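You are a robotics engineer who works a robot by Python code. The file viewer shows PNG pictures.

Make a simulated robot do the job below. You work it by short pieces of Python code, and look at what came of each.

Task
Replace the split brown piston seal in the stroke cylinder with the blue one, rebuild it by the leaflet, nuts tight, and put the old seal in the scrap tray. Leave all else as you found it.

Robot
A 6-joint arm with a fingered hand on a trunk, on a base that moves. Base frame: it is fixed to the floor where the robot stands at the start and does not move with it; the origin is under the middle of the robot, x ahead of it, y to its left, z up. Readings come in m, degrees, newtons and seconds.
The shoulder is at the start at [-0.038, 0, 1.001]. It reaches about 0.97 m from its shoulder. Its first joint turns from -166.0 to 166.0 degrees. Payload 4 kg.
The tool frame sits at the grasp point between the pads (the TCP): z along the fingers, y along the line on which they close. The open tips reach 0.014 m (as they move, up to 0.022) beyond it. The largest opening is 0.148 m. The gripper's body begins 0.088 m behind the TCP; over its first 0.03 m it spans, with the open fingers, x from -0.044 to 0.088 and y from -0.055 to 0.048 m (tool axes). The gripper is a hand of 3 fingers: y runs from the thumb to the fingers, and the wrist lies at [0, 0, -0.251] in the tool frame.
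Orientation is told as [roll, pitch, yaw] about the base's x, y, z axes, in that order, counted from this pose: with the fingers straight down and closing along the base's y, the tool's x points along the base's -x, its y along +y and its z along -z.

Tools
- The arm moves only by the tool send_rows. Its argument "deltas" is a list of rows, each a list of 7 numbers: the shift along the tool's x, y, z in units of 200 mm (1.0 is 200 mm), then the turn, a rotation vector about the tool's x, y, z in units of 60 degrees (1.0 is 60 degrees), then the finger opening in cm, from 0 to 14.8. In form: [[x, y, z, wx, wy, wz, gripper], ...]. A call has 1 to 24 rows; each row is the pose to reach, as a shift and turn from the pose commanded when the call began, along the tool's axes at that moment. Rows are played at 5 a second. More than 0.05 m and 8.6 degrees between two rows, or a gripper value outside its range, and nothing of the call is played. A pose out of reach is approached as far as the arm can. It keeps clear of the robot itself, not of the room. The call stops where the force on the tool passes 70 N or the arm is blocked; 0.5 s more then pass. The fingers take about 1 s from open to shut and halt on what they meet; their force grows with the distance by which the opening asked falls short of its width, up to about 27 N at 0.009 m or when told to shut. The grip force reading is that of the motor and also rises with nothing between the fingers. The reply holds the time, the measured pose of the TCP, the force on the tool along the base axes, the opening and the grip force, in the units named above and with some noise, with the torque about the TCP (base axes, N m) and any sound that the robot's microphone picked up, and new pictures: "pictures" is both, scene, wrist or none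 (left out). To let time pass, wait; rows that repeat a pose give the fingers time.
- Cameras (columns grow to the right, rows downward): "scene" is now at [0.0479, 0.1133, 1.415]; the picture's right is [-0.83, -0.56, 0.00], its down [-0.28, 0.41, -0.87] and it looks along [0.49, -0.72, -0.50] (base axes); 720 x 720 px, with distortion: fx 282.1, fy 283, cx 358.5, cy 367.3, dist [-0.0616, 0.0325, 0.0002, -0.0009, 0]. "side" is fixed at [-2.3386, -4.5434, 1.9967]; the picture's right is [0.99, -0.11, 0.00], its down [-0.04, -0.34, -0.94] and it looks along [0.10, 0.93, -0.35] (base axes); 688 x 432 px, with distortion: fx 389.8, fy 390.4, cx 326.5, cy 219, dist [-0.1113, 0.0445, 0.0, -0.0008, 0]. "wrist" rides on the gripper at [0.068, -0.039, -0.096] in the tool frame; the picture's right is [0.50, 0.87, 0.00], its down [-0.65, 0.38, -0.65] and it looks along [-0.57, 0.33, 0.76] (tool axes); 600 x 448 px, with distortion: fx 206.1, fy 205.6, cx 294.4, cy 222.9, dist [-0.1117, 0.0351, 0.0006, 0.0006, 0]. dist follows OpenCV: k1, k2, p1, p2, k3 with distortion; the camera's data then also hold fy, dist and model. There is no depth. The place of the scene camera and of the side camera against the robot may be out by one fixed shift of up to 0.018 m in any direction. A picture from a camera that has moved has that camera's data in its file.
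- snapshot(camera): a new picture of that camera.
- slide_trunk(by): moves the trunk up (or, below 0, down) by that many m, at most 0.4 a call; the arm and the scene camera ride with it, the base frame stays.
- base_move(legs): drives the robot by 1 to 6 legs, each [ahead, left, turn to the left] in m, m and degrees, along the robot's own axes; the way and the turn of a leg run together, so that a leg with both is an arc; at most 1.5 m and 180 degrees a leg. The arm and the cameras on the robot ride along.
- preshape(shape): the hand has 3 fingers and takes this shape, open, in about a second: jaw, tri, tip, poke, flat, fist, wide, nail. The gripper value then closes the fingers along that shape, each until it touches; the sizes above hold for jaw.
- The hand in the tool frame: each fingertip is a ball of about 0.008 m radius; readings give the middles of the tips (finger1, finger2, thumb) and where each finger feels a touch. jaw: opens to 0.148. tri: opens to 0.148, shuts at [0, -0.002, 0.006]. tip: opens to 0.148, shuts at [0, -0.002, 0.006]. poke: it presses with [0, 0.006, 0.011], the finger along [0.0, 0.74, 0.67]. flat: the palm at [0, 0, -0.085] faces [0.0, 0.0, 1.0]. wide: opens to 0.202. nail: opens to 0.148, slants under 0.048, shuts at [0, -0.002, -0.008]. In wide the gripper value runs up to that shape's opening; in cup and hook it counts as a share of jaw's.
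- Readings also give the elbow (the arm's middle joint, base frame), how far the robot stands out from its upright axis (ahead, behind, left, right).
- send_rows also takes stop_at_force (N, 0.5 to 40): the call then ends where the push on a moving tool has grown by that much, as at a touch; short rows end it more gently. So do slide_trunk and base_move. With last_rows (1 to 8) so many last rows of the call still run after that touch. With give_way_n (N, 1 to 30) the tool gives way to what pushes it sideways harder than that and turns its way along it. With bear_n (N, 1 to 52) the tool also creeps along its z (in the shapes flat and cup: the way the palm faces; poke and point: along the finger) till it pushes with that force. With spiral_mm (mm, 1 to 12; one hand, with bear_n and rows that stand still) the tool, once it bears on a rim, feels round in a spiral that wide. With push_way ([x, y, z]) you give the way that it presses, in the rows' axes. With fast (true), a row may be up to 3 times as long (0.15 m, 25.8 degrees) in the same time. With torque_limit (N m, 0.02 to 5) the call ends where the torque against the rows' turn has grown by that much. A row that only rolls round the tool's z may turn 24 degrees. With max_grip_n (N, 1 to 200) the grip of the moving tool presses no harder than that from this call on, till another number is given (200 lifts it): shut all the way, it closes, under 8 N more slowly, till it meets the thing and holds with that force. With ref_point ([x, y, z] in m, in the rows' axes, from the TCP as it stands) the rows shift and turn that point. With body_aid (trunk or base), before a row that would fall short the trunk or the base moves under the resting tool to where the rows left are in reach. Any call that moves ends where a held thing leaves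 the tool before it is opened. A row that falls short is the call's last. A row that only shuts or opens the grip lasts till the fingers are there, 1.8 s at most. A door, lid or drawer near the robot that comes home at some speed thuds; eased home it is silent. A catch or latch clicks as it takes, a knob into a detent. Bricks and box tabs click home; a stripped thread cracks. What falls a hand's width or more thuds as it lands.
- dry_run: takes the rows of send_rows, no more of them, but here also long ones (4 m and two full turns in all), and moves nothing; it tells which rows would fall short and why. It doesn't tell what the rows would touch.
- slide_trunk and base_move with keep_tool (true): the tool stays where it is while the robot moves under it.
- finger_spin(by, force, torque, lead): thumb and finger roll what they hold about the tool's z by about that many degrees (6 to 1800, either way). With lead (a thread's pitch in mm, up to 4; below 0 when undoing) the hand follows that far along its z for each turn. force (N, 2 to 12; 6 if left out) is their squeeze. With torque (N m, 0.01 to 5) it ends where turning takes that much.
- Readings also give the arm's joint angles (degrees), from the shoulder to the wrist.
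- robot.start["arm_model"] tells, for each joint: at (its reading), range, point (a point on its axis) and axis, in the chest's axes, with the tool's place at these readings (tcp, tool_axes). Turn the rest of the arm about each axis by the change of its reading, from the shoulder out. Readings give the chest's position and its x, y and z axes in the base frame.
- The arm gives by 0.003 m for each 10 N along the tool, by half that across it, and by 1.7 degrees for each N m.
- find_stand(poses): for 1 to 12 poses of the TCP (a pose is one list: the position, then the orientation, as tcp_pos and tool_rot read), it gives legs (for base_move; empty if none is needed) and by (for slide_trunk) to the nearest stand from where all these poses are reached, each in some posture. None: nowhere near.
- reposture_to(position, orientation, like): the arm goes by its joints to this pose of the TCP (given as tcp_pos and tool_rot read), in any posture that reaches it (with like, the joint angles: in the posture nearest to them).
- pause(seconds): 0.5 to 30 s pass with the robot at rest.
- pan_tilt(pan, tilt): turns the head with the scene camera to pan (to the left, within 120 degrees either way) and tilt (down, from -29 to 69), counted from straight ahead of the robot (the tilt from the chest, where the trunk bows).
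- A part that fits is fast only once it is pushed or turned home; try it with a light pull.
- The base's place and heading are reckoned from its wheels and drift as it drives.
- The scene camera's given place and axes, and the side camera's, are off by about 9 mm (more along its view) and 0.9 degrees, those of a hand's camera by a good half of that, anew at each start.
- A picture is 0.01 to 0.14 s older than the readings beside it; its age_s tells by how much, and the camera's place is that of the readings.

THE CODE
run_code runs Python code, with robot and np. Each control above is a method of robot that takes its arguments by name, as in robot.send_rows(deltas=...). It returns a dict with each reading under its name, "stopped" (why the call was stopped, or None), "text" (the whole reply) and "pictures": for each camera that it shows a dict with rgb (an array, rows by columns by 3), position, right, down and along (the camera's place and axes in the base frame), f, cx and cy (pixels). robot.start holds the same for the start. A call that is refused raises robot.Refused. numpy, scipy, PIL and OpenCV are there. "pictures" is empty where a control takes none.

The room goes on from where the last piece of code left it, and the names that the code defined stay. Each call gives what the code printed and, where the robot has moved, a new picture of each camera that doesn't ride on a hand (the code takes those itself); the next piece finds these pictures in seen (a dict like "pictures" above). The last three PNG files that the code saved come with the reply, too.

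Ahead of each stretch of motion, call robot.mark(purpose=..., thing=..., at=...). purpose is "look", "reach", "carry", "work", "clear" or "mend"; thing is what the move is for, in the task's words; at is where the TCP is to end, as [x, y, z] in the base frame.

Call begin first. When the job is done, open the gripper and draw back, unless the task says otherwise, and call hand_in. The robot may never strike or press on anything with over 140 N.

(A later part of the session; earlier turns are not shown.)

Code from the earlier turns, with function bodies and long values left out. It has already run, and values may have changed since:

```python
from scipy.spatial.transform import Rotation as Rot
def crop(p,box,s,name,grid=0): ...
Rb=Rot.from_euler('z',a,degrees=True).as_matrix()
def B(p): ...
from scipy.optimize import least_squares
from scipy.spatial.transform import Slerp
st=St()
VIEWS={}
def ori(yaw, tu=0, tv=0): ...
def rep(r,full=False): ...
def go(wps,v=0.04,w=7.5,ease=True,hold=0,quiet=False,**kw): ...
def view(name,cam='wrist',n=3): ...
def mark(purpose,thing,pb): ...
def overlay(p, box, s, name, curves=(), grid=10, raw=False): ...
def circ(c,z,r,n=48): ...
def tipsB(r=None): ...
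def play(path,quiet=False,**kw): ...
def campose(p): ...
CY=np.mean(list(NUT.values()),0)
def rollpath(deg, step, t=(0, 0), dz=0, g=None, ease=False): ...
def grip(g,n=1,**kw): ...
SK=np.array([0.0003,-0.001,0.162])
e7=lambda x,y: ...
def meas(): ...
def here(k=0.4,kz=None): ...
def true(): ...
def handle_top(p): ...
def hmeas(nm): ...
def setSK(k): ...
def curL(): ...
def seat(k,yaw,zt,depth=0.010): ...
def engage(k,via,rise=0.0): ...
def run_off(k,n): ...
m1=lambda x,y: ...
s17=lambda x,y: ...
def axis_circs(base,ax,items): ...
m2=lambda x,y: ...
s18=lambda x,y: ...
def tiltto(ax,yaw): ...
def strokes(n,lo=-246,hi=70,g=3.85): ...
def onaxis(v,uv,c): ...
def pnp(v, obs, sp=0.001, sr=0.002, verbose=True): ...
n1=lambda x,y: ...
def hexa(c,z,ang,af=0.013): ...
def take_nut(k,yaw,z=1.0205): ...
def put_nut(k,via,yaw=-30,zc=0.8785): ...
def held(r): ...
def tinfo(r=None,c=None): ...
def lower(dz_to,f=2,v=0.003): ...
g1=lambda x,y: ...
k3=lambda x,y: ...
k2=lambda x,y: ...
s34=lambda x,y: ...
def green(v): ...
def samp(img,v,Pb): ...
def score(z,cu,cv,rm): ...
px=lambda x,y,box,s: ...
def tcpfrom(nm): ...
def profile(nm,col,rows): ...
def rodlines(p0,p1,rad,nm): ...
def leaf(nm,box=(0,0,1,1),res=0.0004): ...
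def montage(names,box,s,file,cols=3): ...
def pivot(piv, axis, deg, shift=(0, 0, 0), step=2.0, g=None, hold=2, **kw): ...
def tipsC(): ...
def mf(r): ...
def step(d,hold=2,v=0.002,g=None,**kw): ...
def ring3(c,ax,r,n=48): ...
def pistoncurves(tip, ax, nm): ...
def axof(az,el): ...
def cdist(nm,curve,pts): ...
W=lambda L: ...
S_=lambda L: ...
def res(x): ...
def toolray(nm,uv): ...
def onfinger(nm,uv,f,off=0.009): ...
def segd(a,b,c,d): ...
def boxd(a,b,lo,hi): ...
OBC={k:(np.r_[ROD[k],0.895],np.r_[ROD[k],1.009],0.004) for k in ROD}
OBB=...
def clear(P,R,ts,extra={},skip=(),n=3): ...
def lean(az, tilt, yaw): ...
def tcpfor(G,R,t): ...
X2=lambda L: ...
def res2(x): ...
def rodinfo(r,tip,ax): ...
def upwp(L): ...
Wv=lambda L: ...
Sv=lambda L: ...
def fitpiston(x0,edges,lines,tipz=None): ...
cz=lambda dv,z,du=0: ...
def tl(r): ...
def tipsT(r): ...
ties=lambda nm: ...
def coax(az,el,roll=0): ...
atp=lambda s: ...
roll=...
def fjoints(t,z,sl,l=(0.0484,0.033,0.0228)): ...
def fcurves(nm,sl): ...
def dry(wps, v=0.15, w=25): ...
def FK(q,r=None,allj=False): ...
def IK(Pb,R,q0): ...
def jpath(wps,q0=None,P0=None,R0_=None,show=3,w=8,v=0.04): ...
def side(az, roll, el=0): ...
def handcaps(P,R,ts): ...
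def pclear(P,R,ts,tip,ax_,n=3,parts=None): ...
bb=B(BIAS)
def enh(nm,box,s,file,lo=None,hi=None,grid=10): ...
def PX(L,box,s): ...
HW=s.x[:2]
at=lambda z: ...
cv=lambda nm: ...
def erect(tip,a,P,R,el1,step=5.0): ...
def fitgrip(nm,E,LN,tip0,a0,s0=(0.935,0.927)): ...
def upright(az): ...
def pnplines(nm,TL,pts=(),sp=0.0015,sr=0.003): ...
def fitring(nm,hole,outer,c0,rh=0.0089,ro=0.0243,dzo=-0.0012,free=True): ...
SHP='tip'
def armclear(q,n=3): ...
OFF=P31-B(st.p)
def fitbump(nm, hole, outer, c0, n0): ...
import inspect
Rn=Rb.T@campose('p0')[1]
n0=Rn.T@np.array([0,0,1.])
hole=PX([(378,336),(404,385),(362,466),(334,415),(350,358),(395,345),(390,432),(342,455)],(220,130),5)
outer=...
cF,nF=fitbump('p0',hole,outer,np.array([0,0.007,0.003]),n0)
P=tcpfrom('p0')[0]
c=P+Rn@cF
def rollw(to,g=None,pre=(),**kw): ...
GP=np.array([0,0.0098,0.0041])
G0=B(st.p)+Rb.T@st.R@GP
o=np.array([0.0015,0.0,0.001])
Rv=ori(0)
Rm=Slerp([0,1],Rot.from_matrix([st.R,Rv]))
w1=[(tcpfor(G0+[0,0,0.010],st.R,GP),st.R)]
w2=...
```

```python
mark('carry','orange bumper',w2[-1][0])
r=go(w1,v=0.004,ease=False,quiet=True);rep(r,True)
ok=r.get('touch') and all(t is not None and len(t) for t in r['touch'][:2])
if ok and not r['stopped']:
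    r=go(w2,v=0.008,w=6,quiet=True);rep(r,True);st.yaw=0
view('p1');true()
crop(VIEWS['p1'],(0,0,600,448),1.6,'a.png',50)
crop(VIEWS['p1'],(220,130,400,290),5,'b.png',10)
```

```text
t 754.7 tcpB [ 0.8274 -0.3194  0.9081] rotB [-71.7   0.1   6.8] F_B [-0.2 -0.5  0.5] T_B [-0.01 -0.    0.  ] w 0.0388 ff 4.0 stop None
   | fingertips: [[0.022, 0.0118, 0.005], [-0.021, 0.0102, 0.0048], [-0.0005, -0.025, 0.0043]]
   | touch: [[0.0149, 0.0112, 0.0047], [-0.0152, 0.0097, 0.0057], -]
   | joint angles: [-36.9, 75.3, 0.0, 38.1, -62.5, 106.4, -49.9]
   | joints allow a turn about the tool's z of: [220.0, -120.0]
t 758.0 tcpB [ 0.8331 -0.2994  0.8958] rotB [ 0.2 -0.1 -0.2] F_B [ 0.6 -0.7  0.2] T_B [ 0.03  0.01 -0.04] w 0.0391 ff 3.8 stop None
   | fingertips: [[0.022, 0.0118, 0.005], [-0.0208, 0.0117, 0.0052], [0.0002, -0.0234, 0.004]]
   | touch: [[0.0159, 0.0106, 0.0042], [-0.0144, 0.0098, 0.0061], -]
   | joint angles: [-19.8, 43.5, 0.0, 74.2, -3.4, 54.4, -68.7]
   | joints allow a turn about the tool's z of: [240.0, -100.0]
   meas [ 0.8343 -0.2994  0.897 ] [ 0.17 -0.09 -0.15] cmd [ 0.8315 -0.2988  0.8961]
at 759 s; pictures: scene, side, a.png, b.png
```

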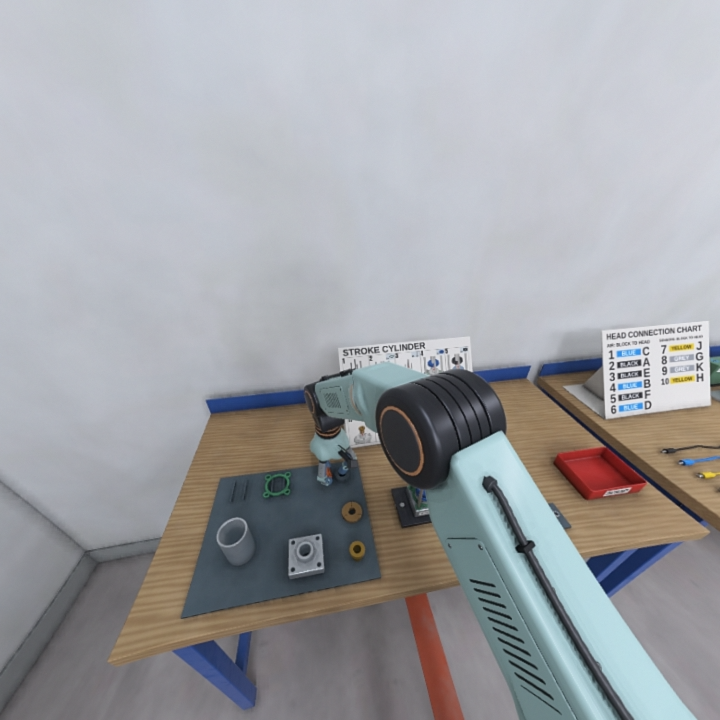

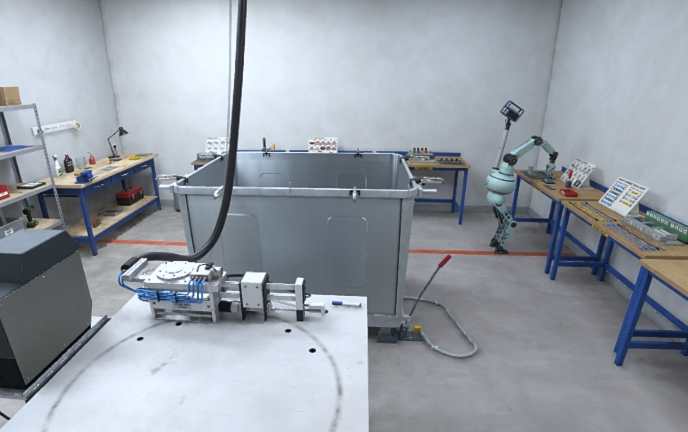

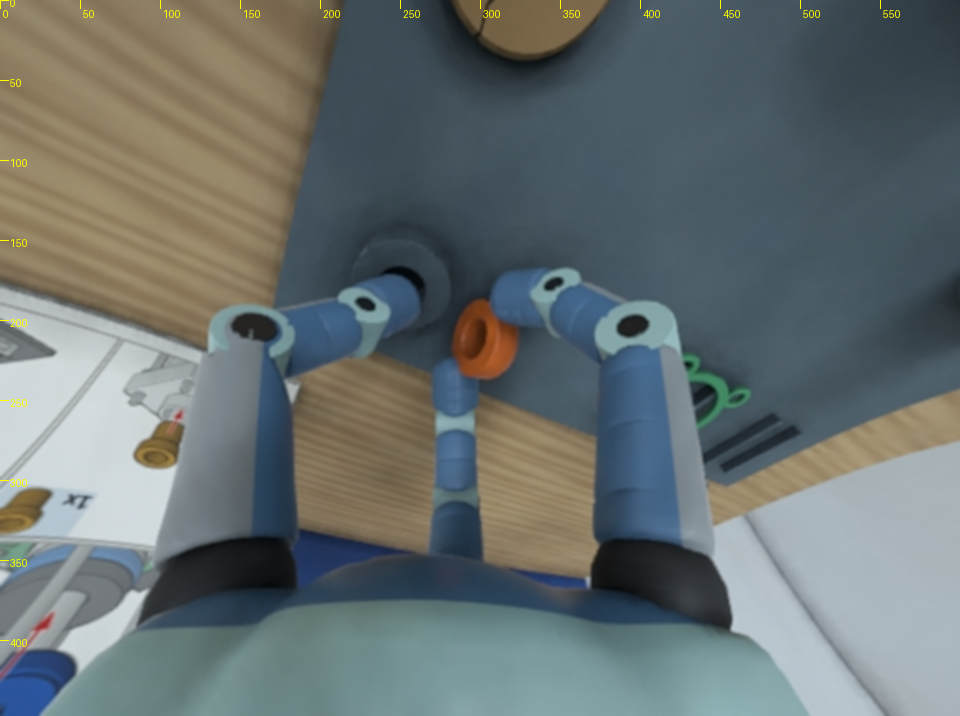

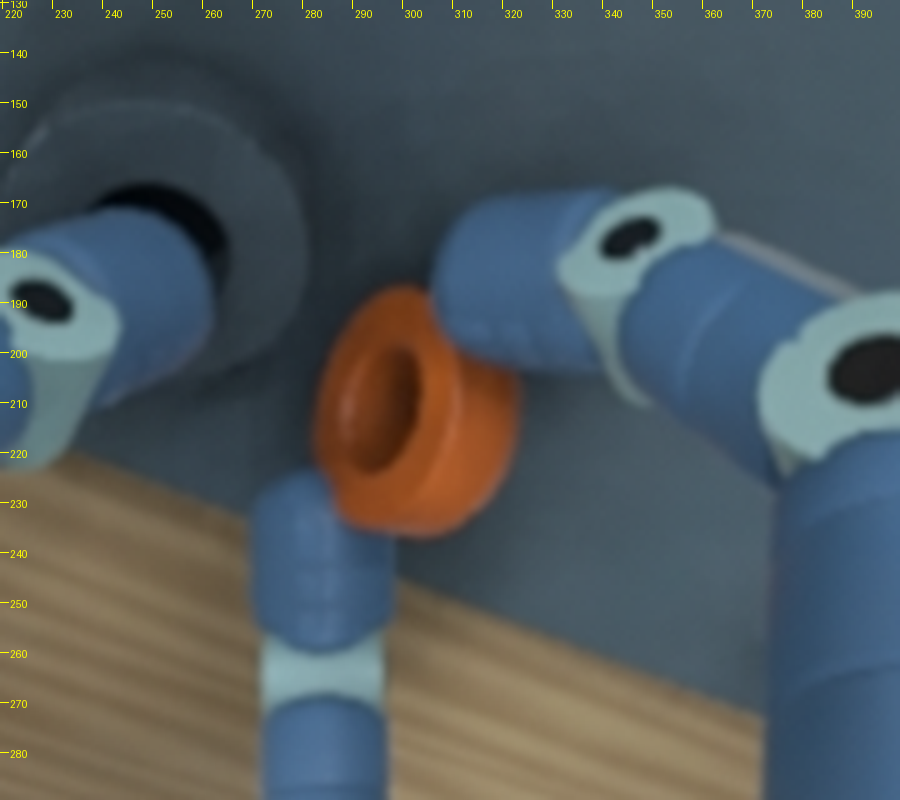

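```python
overlay('p1',(200,130,340,250),7,'a.png',[circ(HW,0.880,0.021),circ(HW,0.880,0.0095),circ(HW,0.866,0.021)])
enh('p1',(200,130,340,250),7,'b.png',lo=20,hi=130)
```

```text
at 759 s; pictures: a.png, b.png
```

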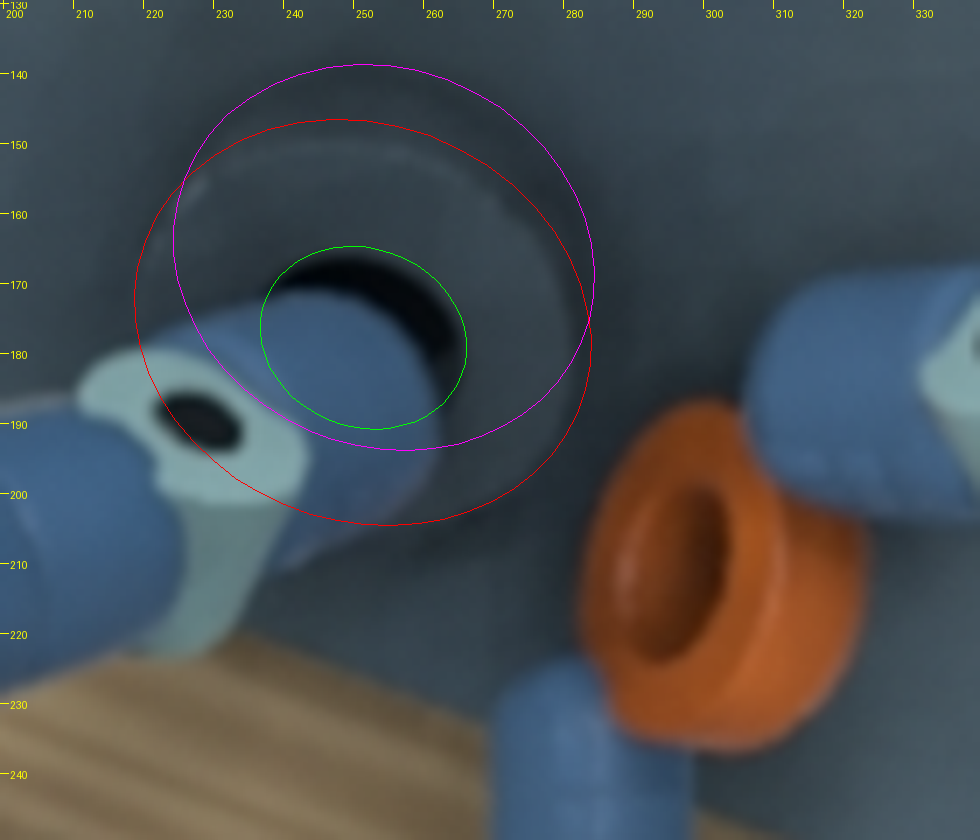

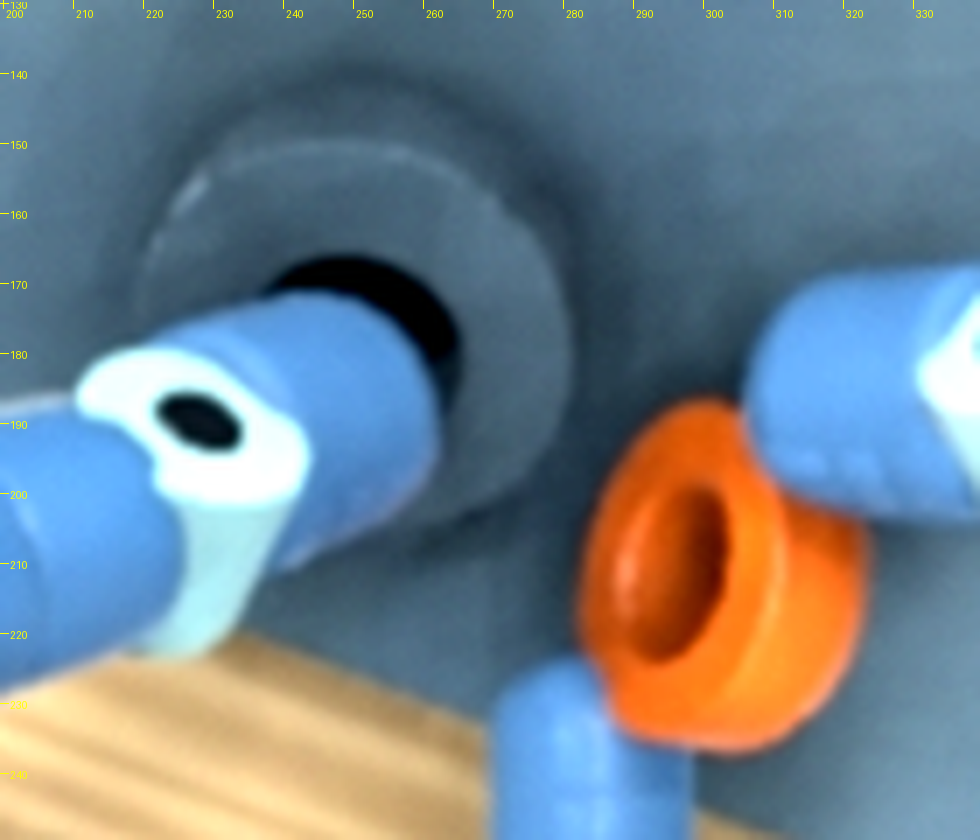

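```python
c=B(st.p);tgt=np.array([0.8308,-0.3285,0.8953])
mark('work','orange bumper',tgt)
r=go([([0.8310,-0.305,0.8953],None),(tgt,None)],v=0.003,ease=False,stop_at_force=4,quiet=True);rep(r,True)
view('p2');true()
crop(VIEWS['p2'],(220,130,400,290),5,'b.png',10)
```

```text
t 761.5 tcpB [ 0.8299 -0.3284  0.8952] rotB [ 0.3 -0.1 -0.2] F_B [ 0.1  1.5 -0.1] T_B [ 0.01 -0.01  0.02] w 0.0375 ff 3.7 stop None
   | fingertips: [[0.0203, 0.0104, 0.0048], [-0.02, 0.0112, 0.0053], [-0.0004, -0.0234, 0.0039]]
   | touch: [[0.0147, 0.0109, 0.0045], [-0.0146, 0.0124, 0.0049], -]
   | joint angles: [-17.2, 41.9, 0.0, 77.3, -2.9, 52.7, -71.5]
   | joints allow a turn about the tool's z of: [240.0, -100.0]
   meas [ 0.831  -0.3292  0.8956] [ 0.17 -0.06 -0.13] cmd [ 0.8308 -0.3285  0.8953]
at 762 s; pictures: scene, side, b.png
```

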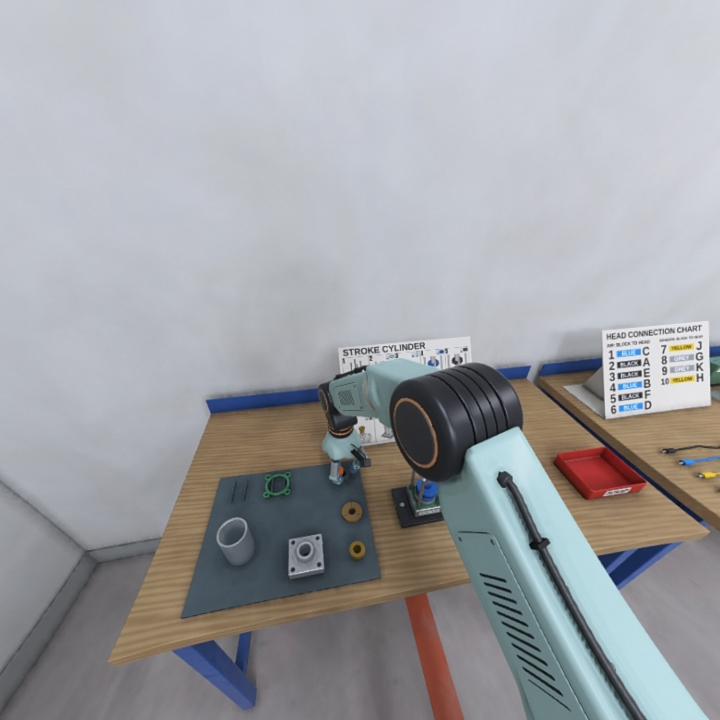

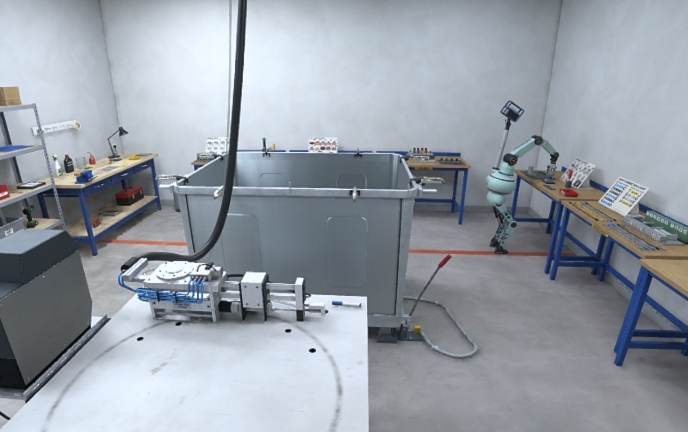

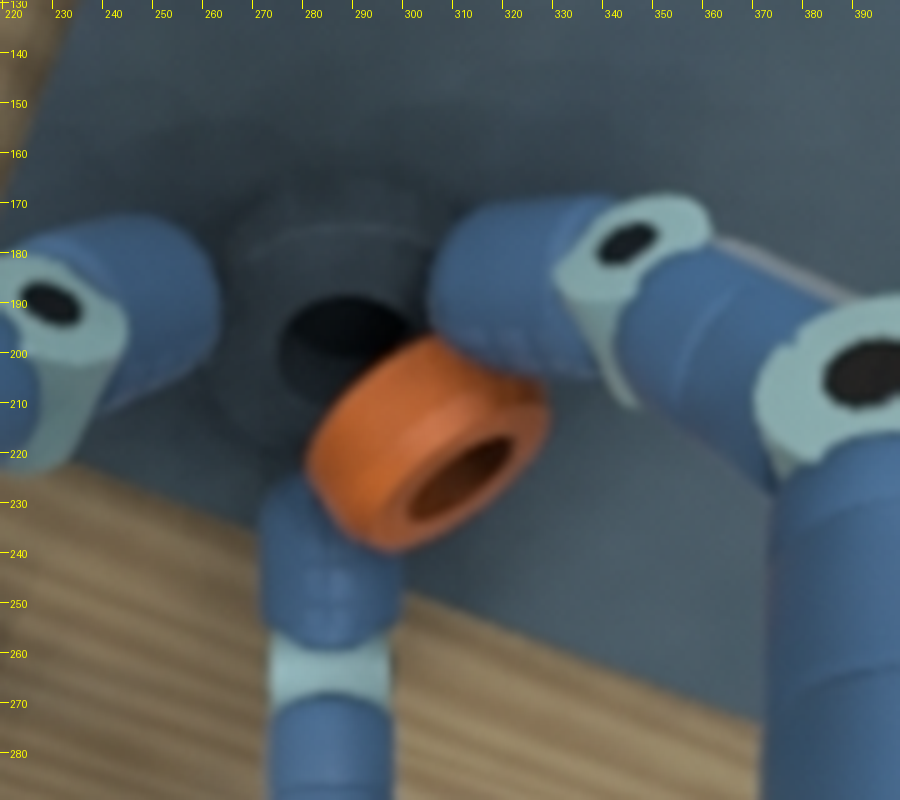

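```python
crop(VIEWS['p2'],(260,170,350,260),10,'a.png',10)
crop(VIEWS['p1'],(260,170,350,260),10,'b.png',10)
```

```text
at 762 s; pictures: a.png, b.png
```

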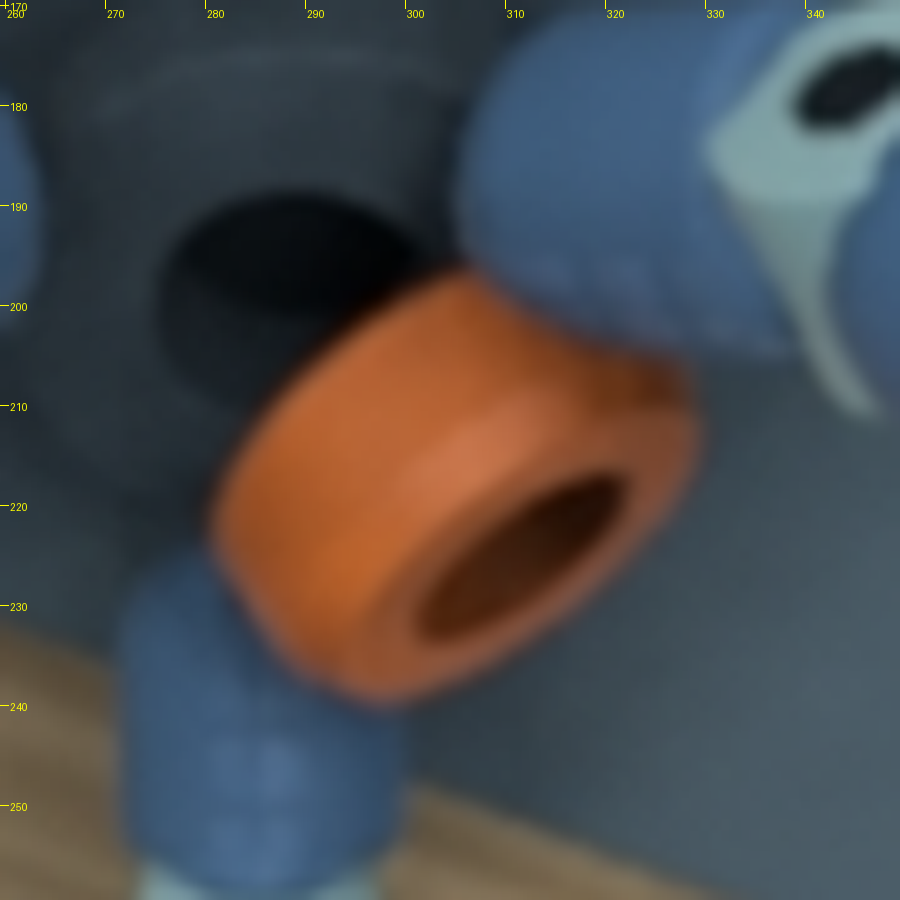

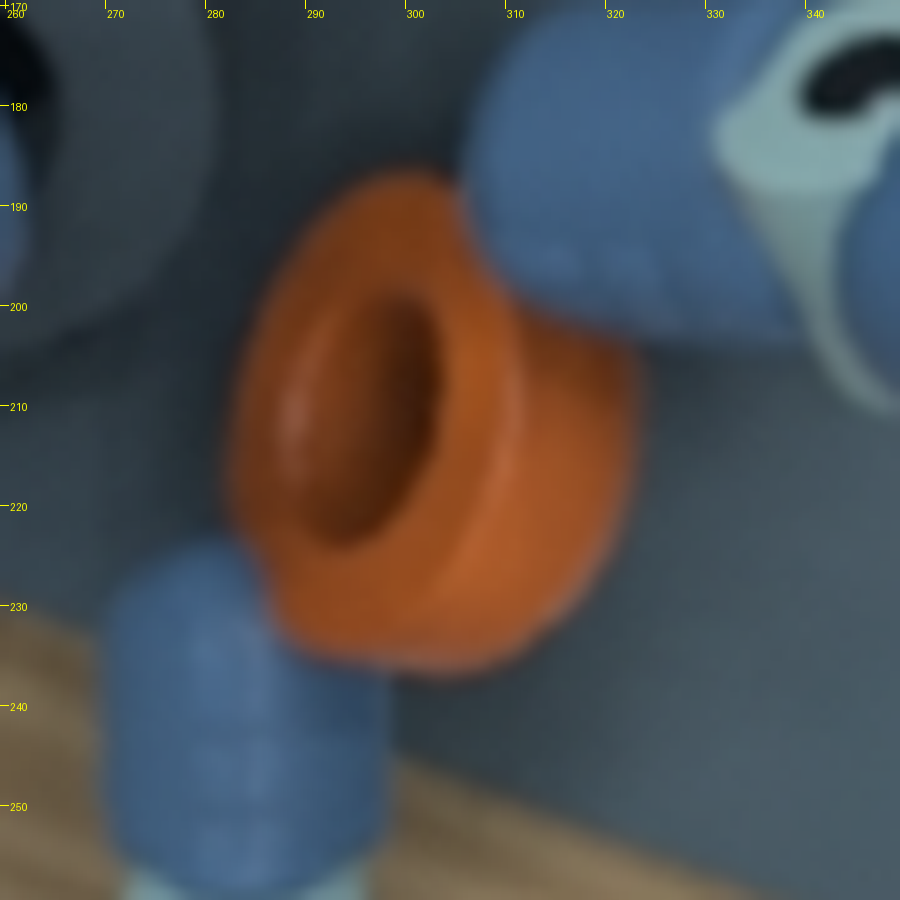

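```python
def fitb2(nm,hole,top,flat,c0,n0,H=0.0125,rt=0.0135):
    # c: flat-face centre (tool axes); n: from the flat face toward the chamfered top
    P=tcpfrom(nm)[0];R=Rb.T@campose(nm)[1];T=np.array(VIEWS[nm]['state']['fingertips']);m=(T[0]+T[1])/2
    e1=np.array([1.,0,0]);e2=np.cross(n0,e1)
    def f(x):
        n=n0+x[3]*e1+x[4]*e2;n/=np.linalg.norm(n);c=P+R@x[:3];N=R@n
        return np.r_[cdist(nm,ring3(c+N*H,N,0.0087,90),hole),cdist(nm,ring3(c+N*H,N,x[5],90),top),cdist(nm,ring3(c,N,0.0162,90),flat),(x[0]-m[0])/0.0007,(x[5]-rt)/0.001]
    s=least_squares(f,[*c0,1e-3,1e-3,rt],x_scale=[.001]*3+[.01]*2+[.001],loss='soft_l1');n=n0+s.x[3]*e1+s.x[4]*e2;n/=np.linalg.norm(n);d=m-s.x[:3]
    c=P+R@s.x[:3];N=R@n
    print('centre tool',s.x[:3],'bench',c,'n bench',N,'tilt',np.degrees(np.arccos(N[2])).round(1),'rt',s.x[5].round(4),'res',np.abs(s.fun).mean().round(2),'pinch above flat',(d@n).round(4),'pinch off axis',R@(d-n*(d@n)));return c,N,s.x
o_=(260,170)
hole=PX([(415,625),(430,644),(520,605),(600,535),(627,490),(600,472),(520,505),(450,570)],o_,10)
top=PX([(385,708),(450,685),(560,622),(650,530),(700,445),(400,560),(500,470),(355,650)],o_,10)
flat=PX([(210,525),(240,460),(300,380),(380,315),(460,268)],o_,10)
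c,N,x=fitb2('p2',hole,top,flat,np.array([0,0.011,0.005]),np.array([0,0.6,-0.8]))
overlay('p2',(260,170,350,260),10,'a.png',[ring3(c+N*0.0125,N,0.0087),ring3(c+N*0.0125,N,x[5]),ring3(c,N,0.0162),circ(HW,0.880,0.020),circ(HW,0.880,0.0095)])
print('lowest',ring3(c,N,0.0162)[np.argmin(ring3(c,N,0.0162)[:,2])])
```

```text
centre tool [-0.0001  0.0127  0.0075] bench [ 0.8311 -0.3168  0.8878] n bench [-0.0176  0.6398  0.7684] tilt 39.8 rt 0.0145 res 0.37 pinch above flat 0.0007 pinch off axis [-0.0003 -0.0023  0.0019]
lowest [ 0.8303 -0.3044  0.8775]
at 762 s; pictures: a.png
```

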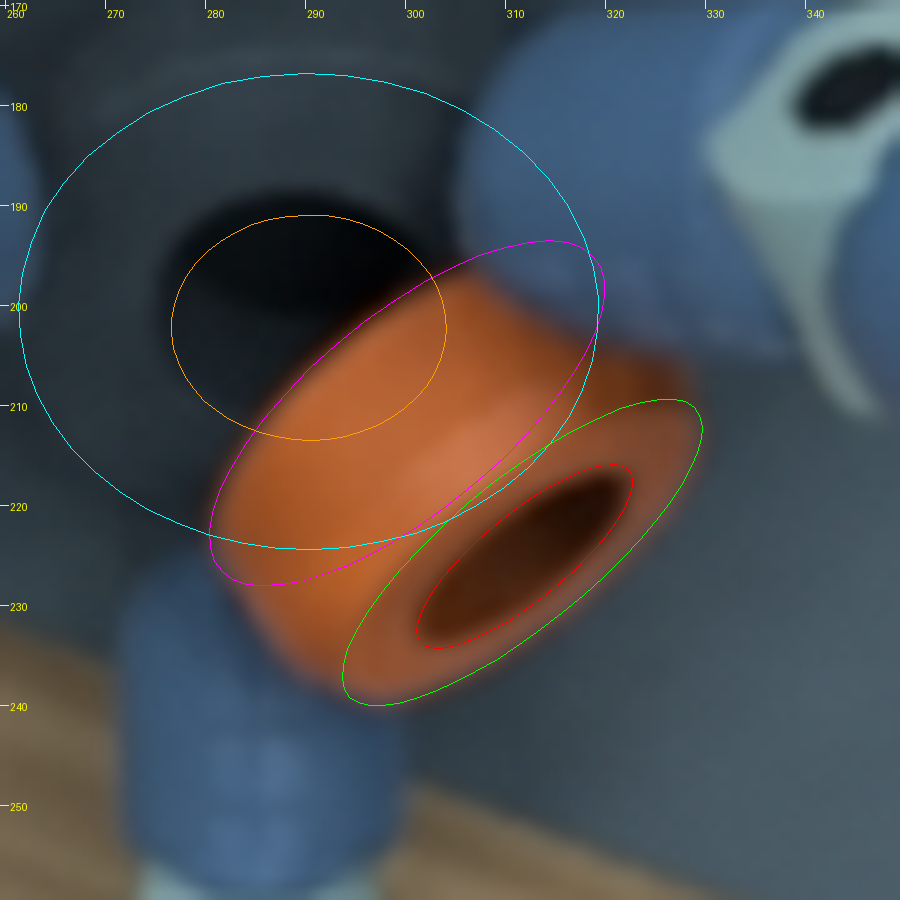

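```python
c0=B(st.p);tgt=c0+[0.001,-0.006,-0.003]
mark('carry','orange bumper',tgt)
r=go([(c0+[0.0005,-0.004,-0.0005],None),(tgt,None)],v=0.002,ease=False,stop_at_force=2.5,quiet=True);rep(r,True)
view('p3')
r=grip(4.0);rep(r,True)
view('p4');true()
montage(['p3','p4'],(240,160,360,270),5,'a.png',2)
```

```text
t 764.1 tcpB [ 0.8322 -0.3325  0.8953] rotB [ 0.2 -0.1 -0.2] F_B [0.1 0.3 0.4] T_B [-0.02 -0.    0.01] w 0.0377 ff 3.8 stop stopped in row 4: the force on the tool changed by as much as was asked; the commanded pose now lies on the row's line, as far along as the tool got
   | fingertips: [[0.0203, 0.0104, 0.0048], [-0.02, 0.0112, 0.0053], [-0.0004, -0.0234, 0.0039]]
   | touch: [[0.0152, 0.0111, 0.0038], [-0.016, 0.0114, 0.0042], -]
   | joint angles: [-16.8, 42.1, 0.0, 77.1, -2.8, 52.8, -72.0]
   | joints allow a turn about the tool's z of: [240.0, -100.0]
   | stopped in row 4: the force on the tool changed by as much as was asked; the commanded pose now lies on the row's line, as far along as the tool got
t 765.5 tcpB [ 0.8324 -0.3323  0.8955] rotB [ 0.2 -0.1 -0.2] F_B [ 0.  -0.7  1.5] T_B [-0.    0.07 -0.02] w 0.0403 ff 0.0 stop None
   | mean force: [-0.4, -0.16, 0.8]
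   | fingertips: [[0.0221, 0.013, 0.0053], [-0.0239, 0.0135, 0.006], [0.0, -0.0267, 0.0051]]
   | touch: [[0.0194, 0.0144, 0.0141], -, -]
   | joint angles: [-16.8, 42.1, 0.0, 77.1, -2.8, 52.8, -72.0]
   | joints allow a turn about the tool's z of: [240.0, -100.0]
   meas [ 0.8339 -0.3333  0.8955] [ 0.15 -0.06 -0.15] cmd [ 0.8313 -0.3323  0.8948]
at 766 s; pictures: scene, side, a.png
```

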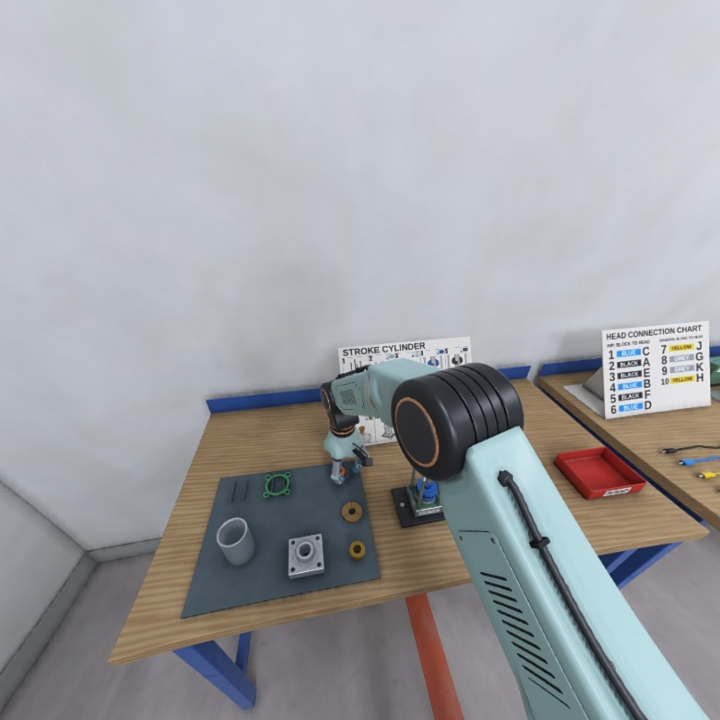

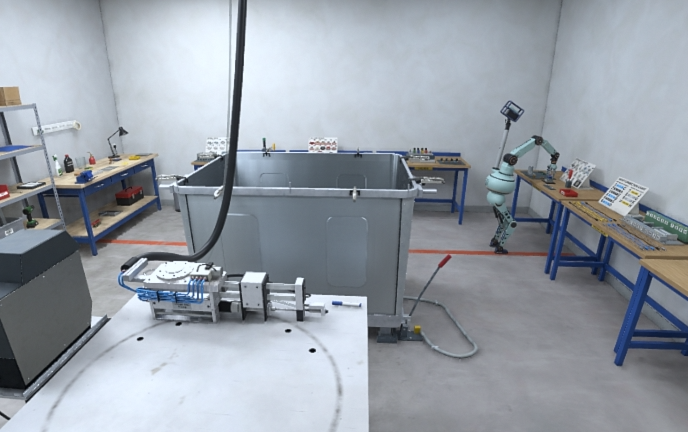

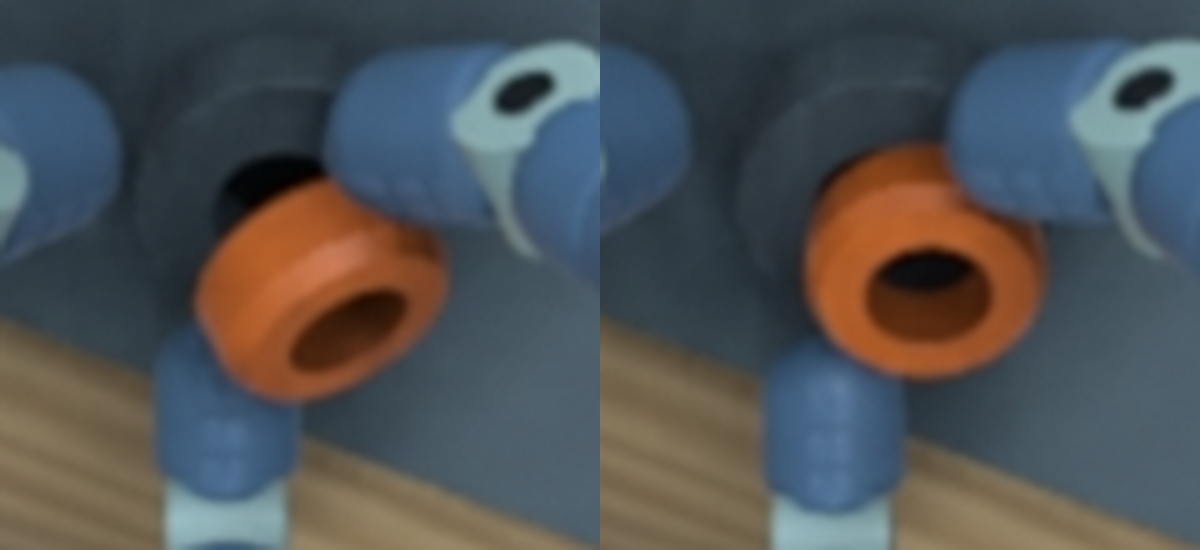

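```python
crop(VIEWS['p4'],(260,170,350,260),10,'a.png',10)
```

```text
at 766 s; pictures: a.png
```

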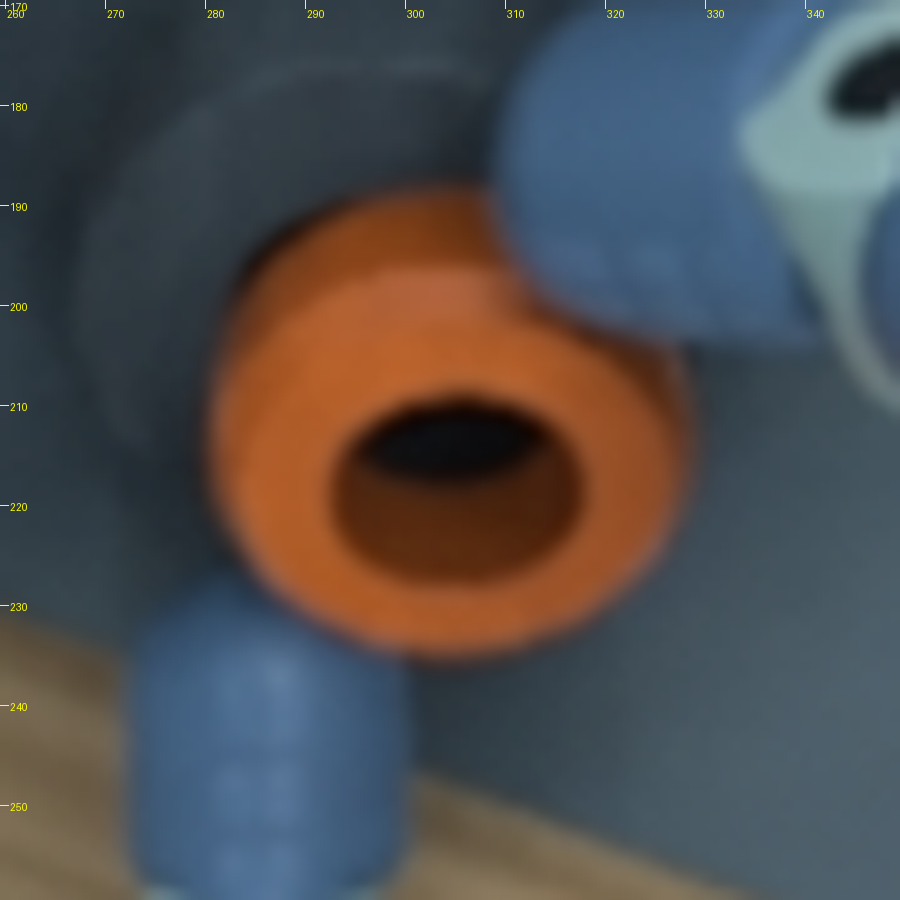

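```python
hole=PX([(330,490),(360,425),(460,390),(555,425),(586,490),(545,560),(455,589),(370,560)],o_,10)
top=PX([(450,660),(570,630),(650,560),(320,625),(250,540),(450,325)],o_,10)
flat=PX([(225,340),(280,255),(350,205),(440,187)],o_,10)
c,N,x=fitb2('p4',hole,top,flat,np.array([0,0.013,0.014]),np.array([0,0.0,-1.]))
overlay('p4',(260,170,350,260),10,'a.png',[ring3(c+N*0.0125,N,0.0087),ring3(c+N*0.0125,N,x[5]),ring3(c,N,0.0162),circ(HW,0.880,0.020),circ(HW,0.880,0.0095)])
print(tipsB()+bb, B(st.p))
for off in (0.006,0.008,0.010,0.012):
    for yaw in (0,):
        t=(off+np.sqrt(off**2+4*(0.0225**2-off**2)))/2
        print(off,yaw,round(t,4),[clear([CY[0],CY[1]-off,z],ori(yaw),(t,t,0.0225-off),skip=('rod','piston'),n=2) for z in (0.98,0.95)])
print(OBC.keys(),OBB.keys(),SHP)
```

```text
centre tool [-0.001   0.0166  0.0152] bench [ 0.8355 -0.3172  0.8796] n bench [-0.0034 -0.006   1.    ] tilt 0.4 rt 0.0143 res 0.36 pinch above flat 0.0096 pinch off axis [-0.0001 -0.0033 -0.    ]
[[ 0.8114 -0.3196  0.891 ]
 [ 0.8574 -0.3193  0.8904]
 [ 0.8334 -0.3594  0.8911]] [ 0.8313 -0.3323  0.8948]
0.006 0 0.0249 [[(0.0012, 'f1mid', 'FL'), (0.0012, 'f2mid', 'BL')], [(0.0012, 'f1mid', 'FL'), (0.0012, 'f2mid', 'BL')]]
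0.008 0 0.0254 [[(0.0029, 'f1mid', 'FL'), (0.0029, 'f2mid', 'BL')], [(0.0028, 'f1prox', 'FL'), (0.0028, 'f2prox', 'BL')]]
0.01 0 0.0258 [[(0.0047, 'f1mid', 'FL'), (0.0047, 'f2mid', 'BL')], [(0.0041, 'f1prox', 'FL'), (0.0041, 'f2prox', 'BL')]]
0.012 0 0.026 [[(0.0064, 'f1mid', 'FL'), (0.0064, 'f2mid', 'BL')], [(0.0056, 'f1prox', 'FL'), (0.0056, 'f2prox', 'BL')]]
dict_keys(['FL', 'FR', 'BL', 'BR', 'barrel', 'bush', 'driver', 'bumper', 'gasket', 'old', 'piston']) dict_keys(['bench', 'mat', 'plate', 'block', 'cap', 'leaflet', 'holder']) tip
at 766 s; pictures: a.png
```

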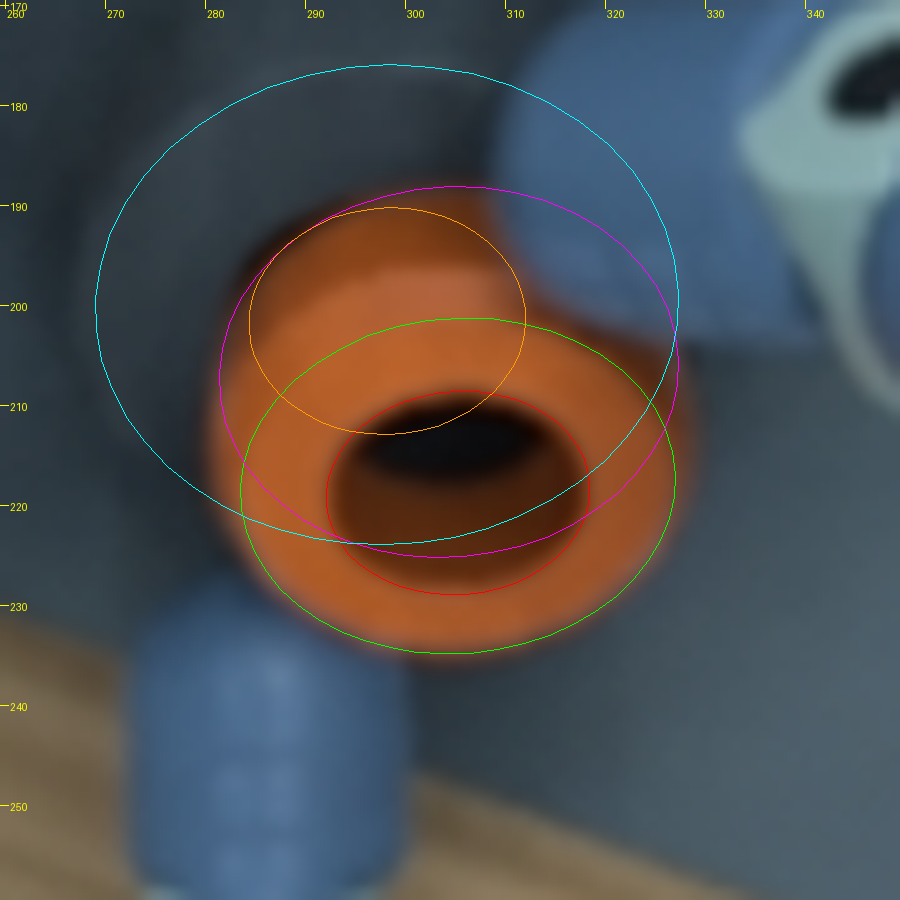

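```python
BU=np.array([0.8355,-0.3172])
c0=B(st.p);d=np.array([BU[0],BU[1]-0.0092,0.8955])-np.array([0.8339,-0.3333,0.8955]);tgt=c0+d
mark('reach','orange bumper',tgt)
r=go([(c0+d*0.5+[0,0,0.001],None,4.5),(tgt+[0,0,0.0005],None,4.3)],v=0.004,ease=False,quiet=True);rep(r,True)
r=go([(tgt+[0,0,-0.003],None,4.3)],v=0.0015,ease=False,stop_at_force=1.5,quiet=True);rep(r,True)
true();view('p5')
crop(VIEWS['p5'],(220,130,400,290),5,'b.png',10)
```

```text
t 766.4 tcpB [ 0.8319 -0.3273  0.8949] rotB [ 0.2 -0.1 -0.2] F_B [ 0.5 -0.4 -0.3] T_B [-0.01 -0.   -0.02] w 0.0437 ff 0.1 stop None
   | fingertips: [[0.0268, 0.0153, 0.006], [-0.0255, 0.015, 0.0052], [-0.0001, -0.0296, 0.0054]]
   | joint angles: [-17.3, 42.4, 0.0, 76.5, -3.0, 53.1, -71.3]
   | joints allow a turn about the tool's z of: [240.0, -100.0]
t 767.4 tcpB [ 0.8339 -0.3255  0.8903] rotB [ 0.2 -0.1 -0.2] F_B [ 0.2 -0.9 -0.4] T_B [ 0.02 -0.05 -0.01] w 0.0437 ff 0.0 stop None
   | fingertips: [[0.0268, 0.0153, 0.006], [-0.0255, 0.015, 0.0052], [-0.0001, -0.0296, 0.0054]]
   | joint angles: [-17.3, 42.8, 0.0, 76.3, -3.0, 52.9, -71.4]
   | joints allow a turn about the tool's z of: [240.0, -100.0]
   meas [ 0.8345 -0.326   0.8909] [ 0.13 -0.06 -0.11] cmd [ 0.8329 -0.3254  0.8918]
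at 767 s; pictures: scene, side, b.png
```

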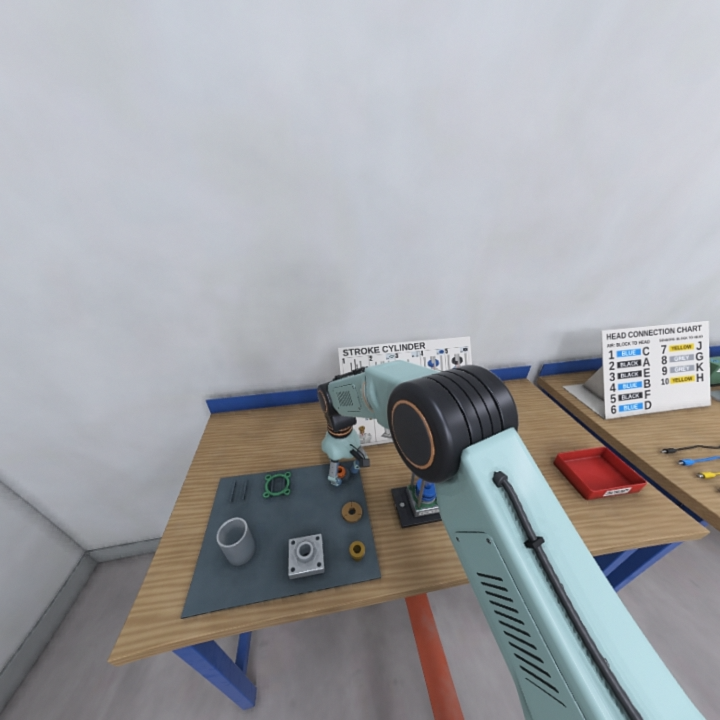

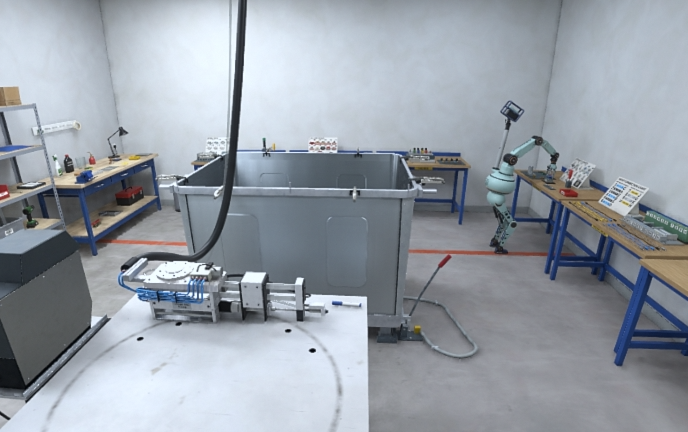

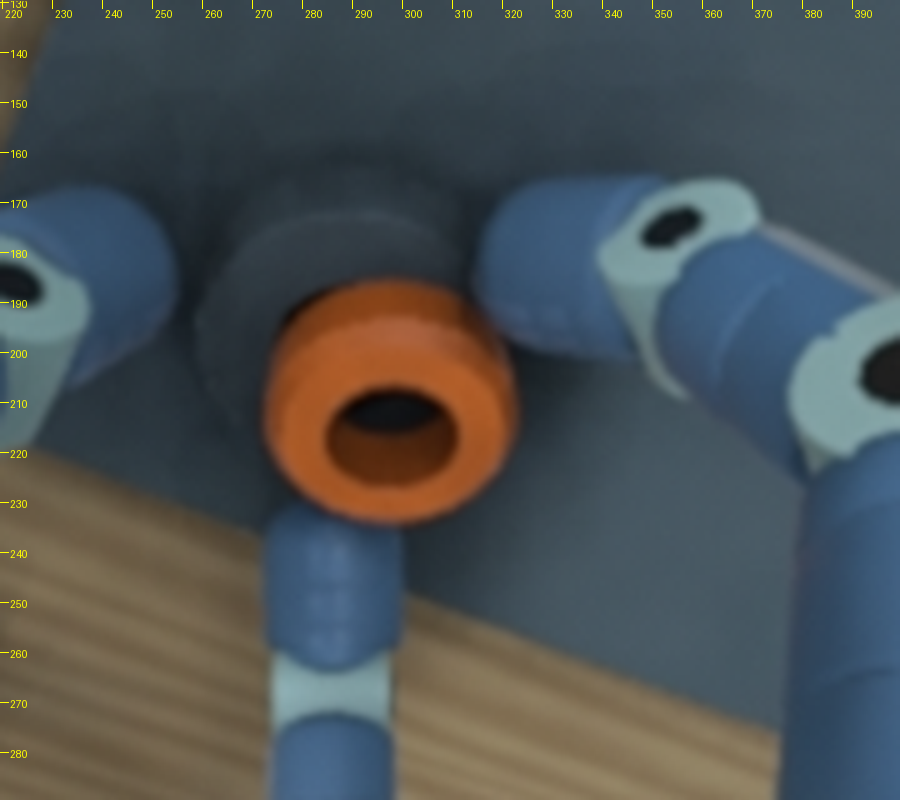

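```python
c0=B(st.p)
r=go([(c0+[0.0005,0,0.0035],None,4.0)],v=0.004,ease=False,hold=1,quiet=True);true()
r=grip(0,max_grip_n=6);rep(r,True);true()
view('p6');crop(VIEWS['p6'],(220,130,400,290),5,'b.png',10)
```

```text
meas [ 0.8344 -0.3271  0.8959] [ 0.17 -0.07 -0.14] cmd [ 0.8334 -0.3254  0.8953]
t 769.6 tcpB [ 0.8332 -0.3262  0.8956] rotB [ 0.1 -0.1 -0.1] F_B [-1.3  0.6  0.8] T_B [-0.02 -0.    0.  ] w 0.0228 ff 6.1 stop None
   | mean force: [-0.33, -0.21, 0.85]
   | fingertips: [[0.0207, 0.0116, 0.0062], [-0.0212, 0.0113, 0.0046], [0.0008, -0.0125, 0.0046]]
   | touch: [[0.0165, 0.0099, 0.0077], [-0.0154, 0.0108, 0.0053], [-0.0001, -0.0064, 0.0048]]
   | joint angles: [-17.3, 42.5, 0.0, 76.2, -2.9, 53.4, -71.4]
   | joints allow a turn about the tool's z of: [240.0, -100.0]
   meas [ 0.8338 -0.3267  0.8958] [ 0.12 -0.03 -0.08] cmd [ 0.8334 -0.3254  0.8953]
at 770 s; pictures: scene, side, b.png
```

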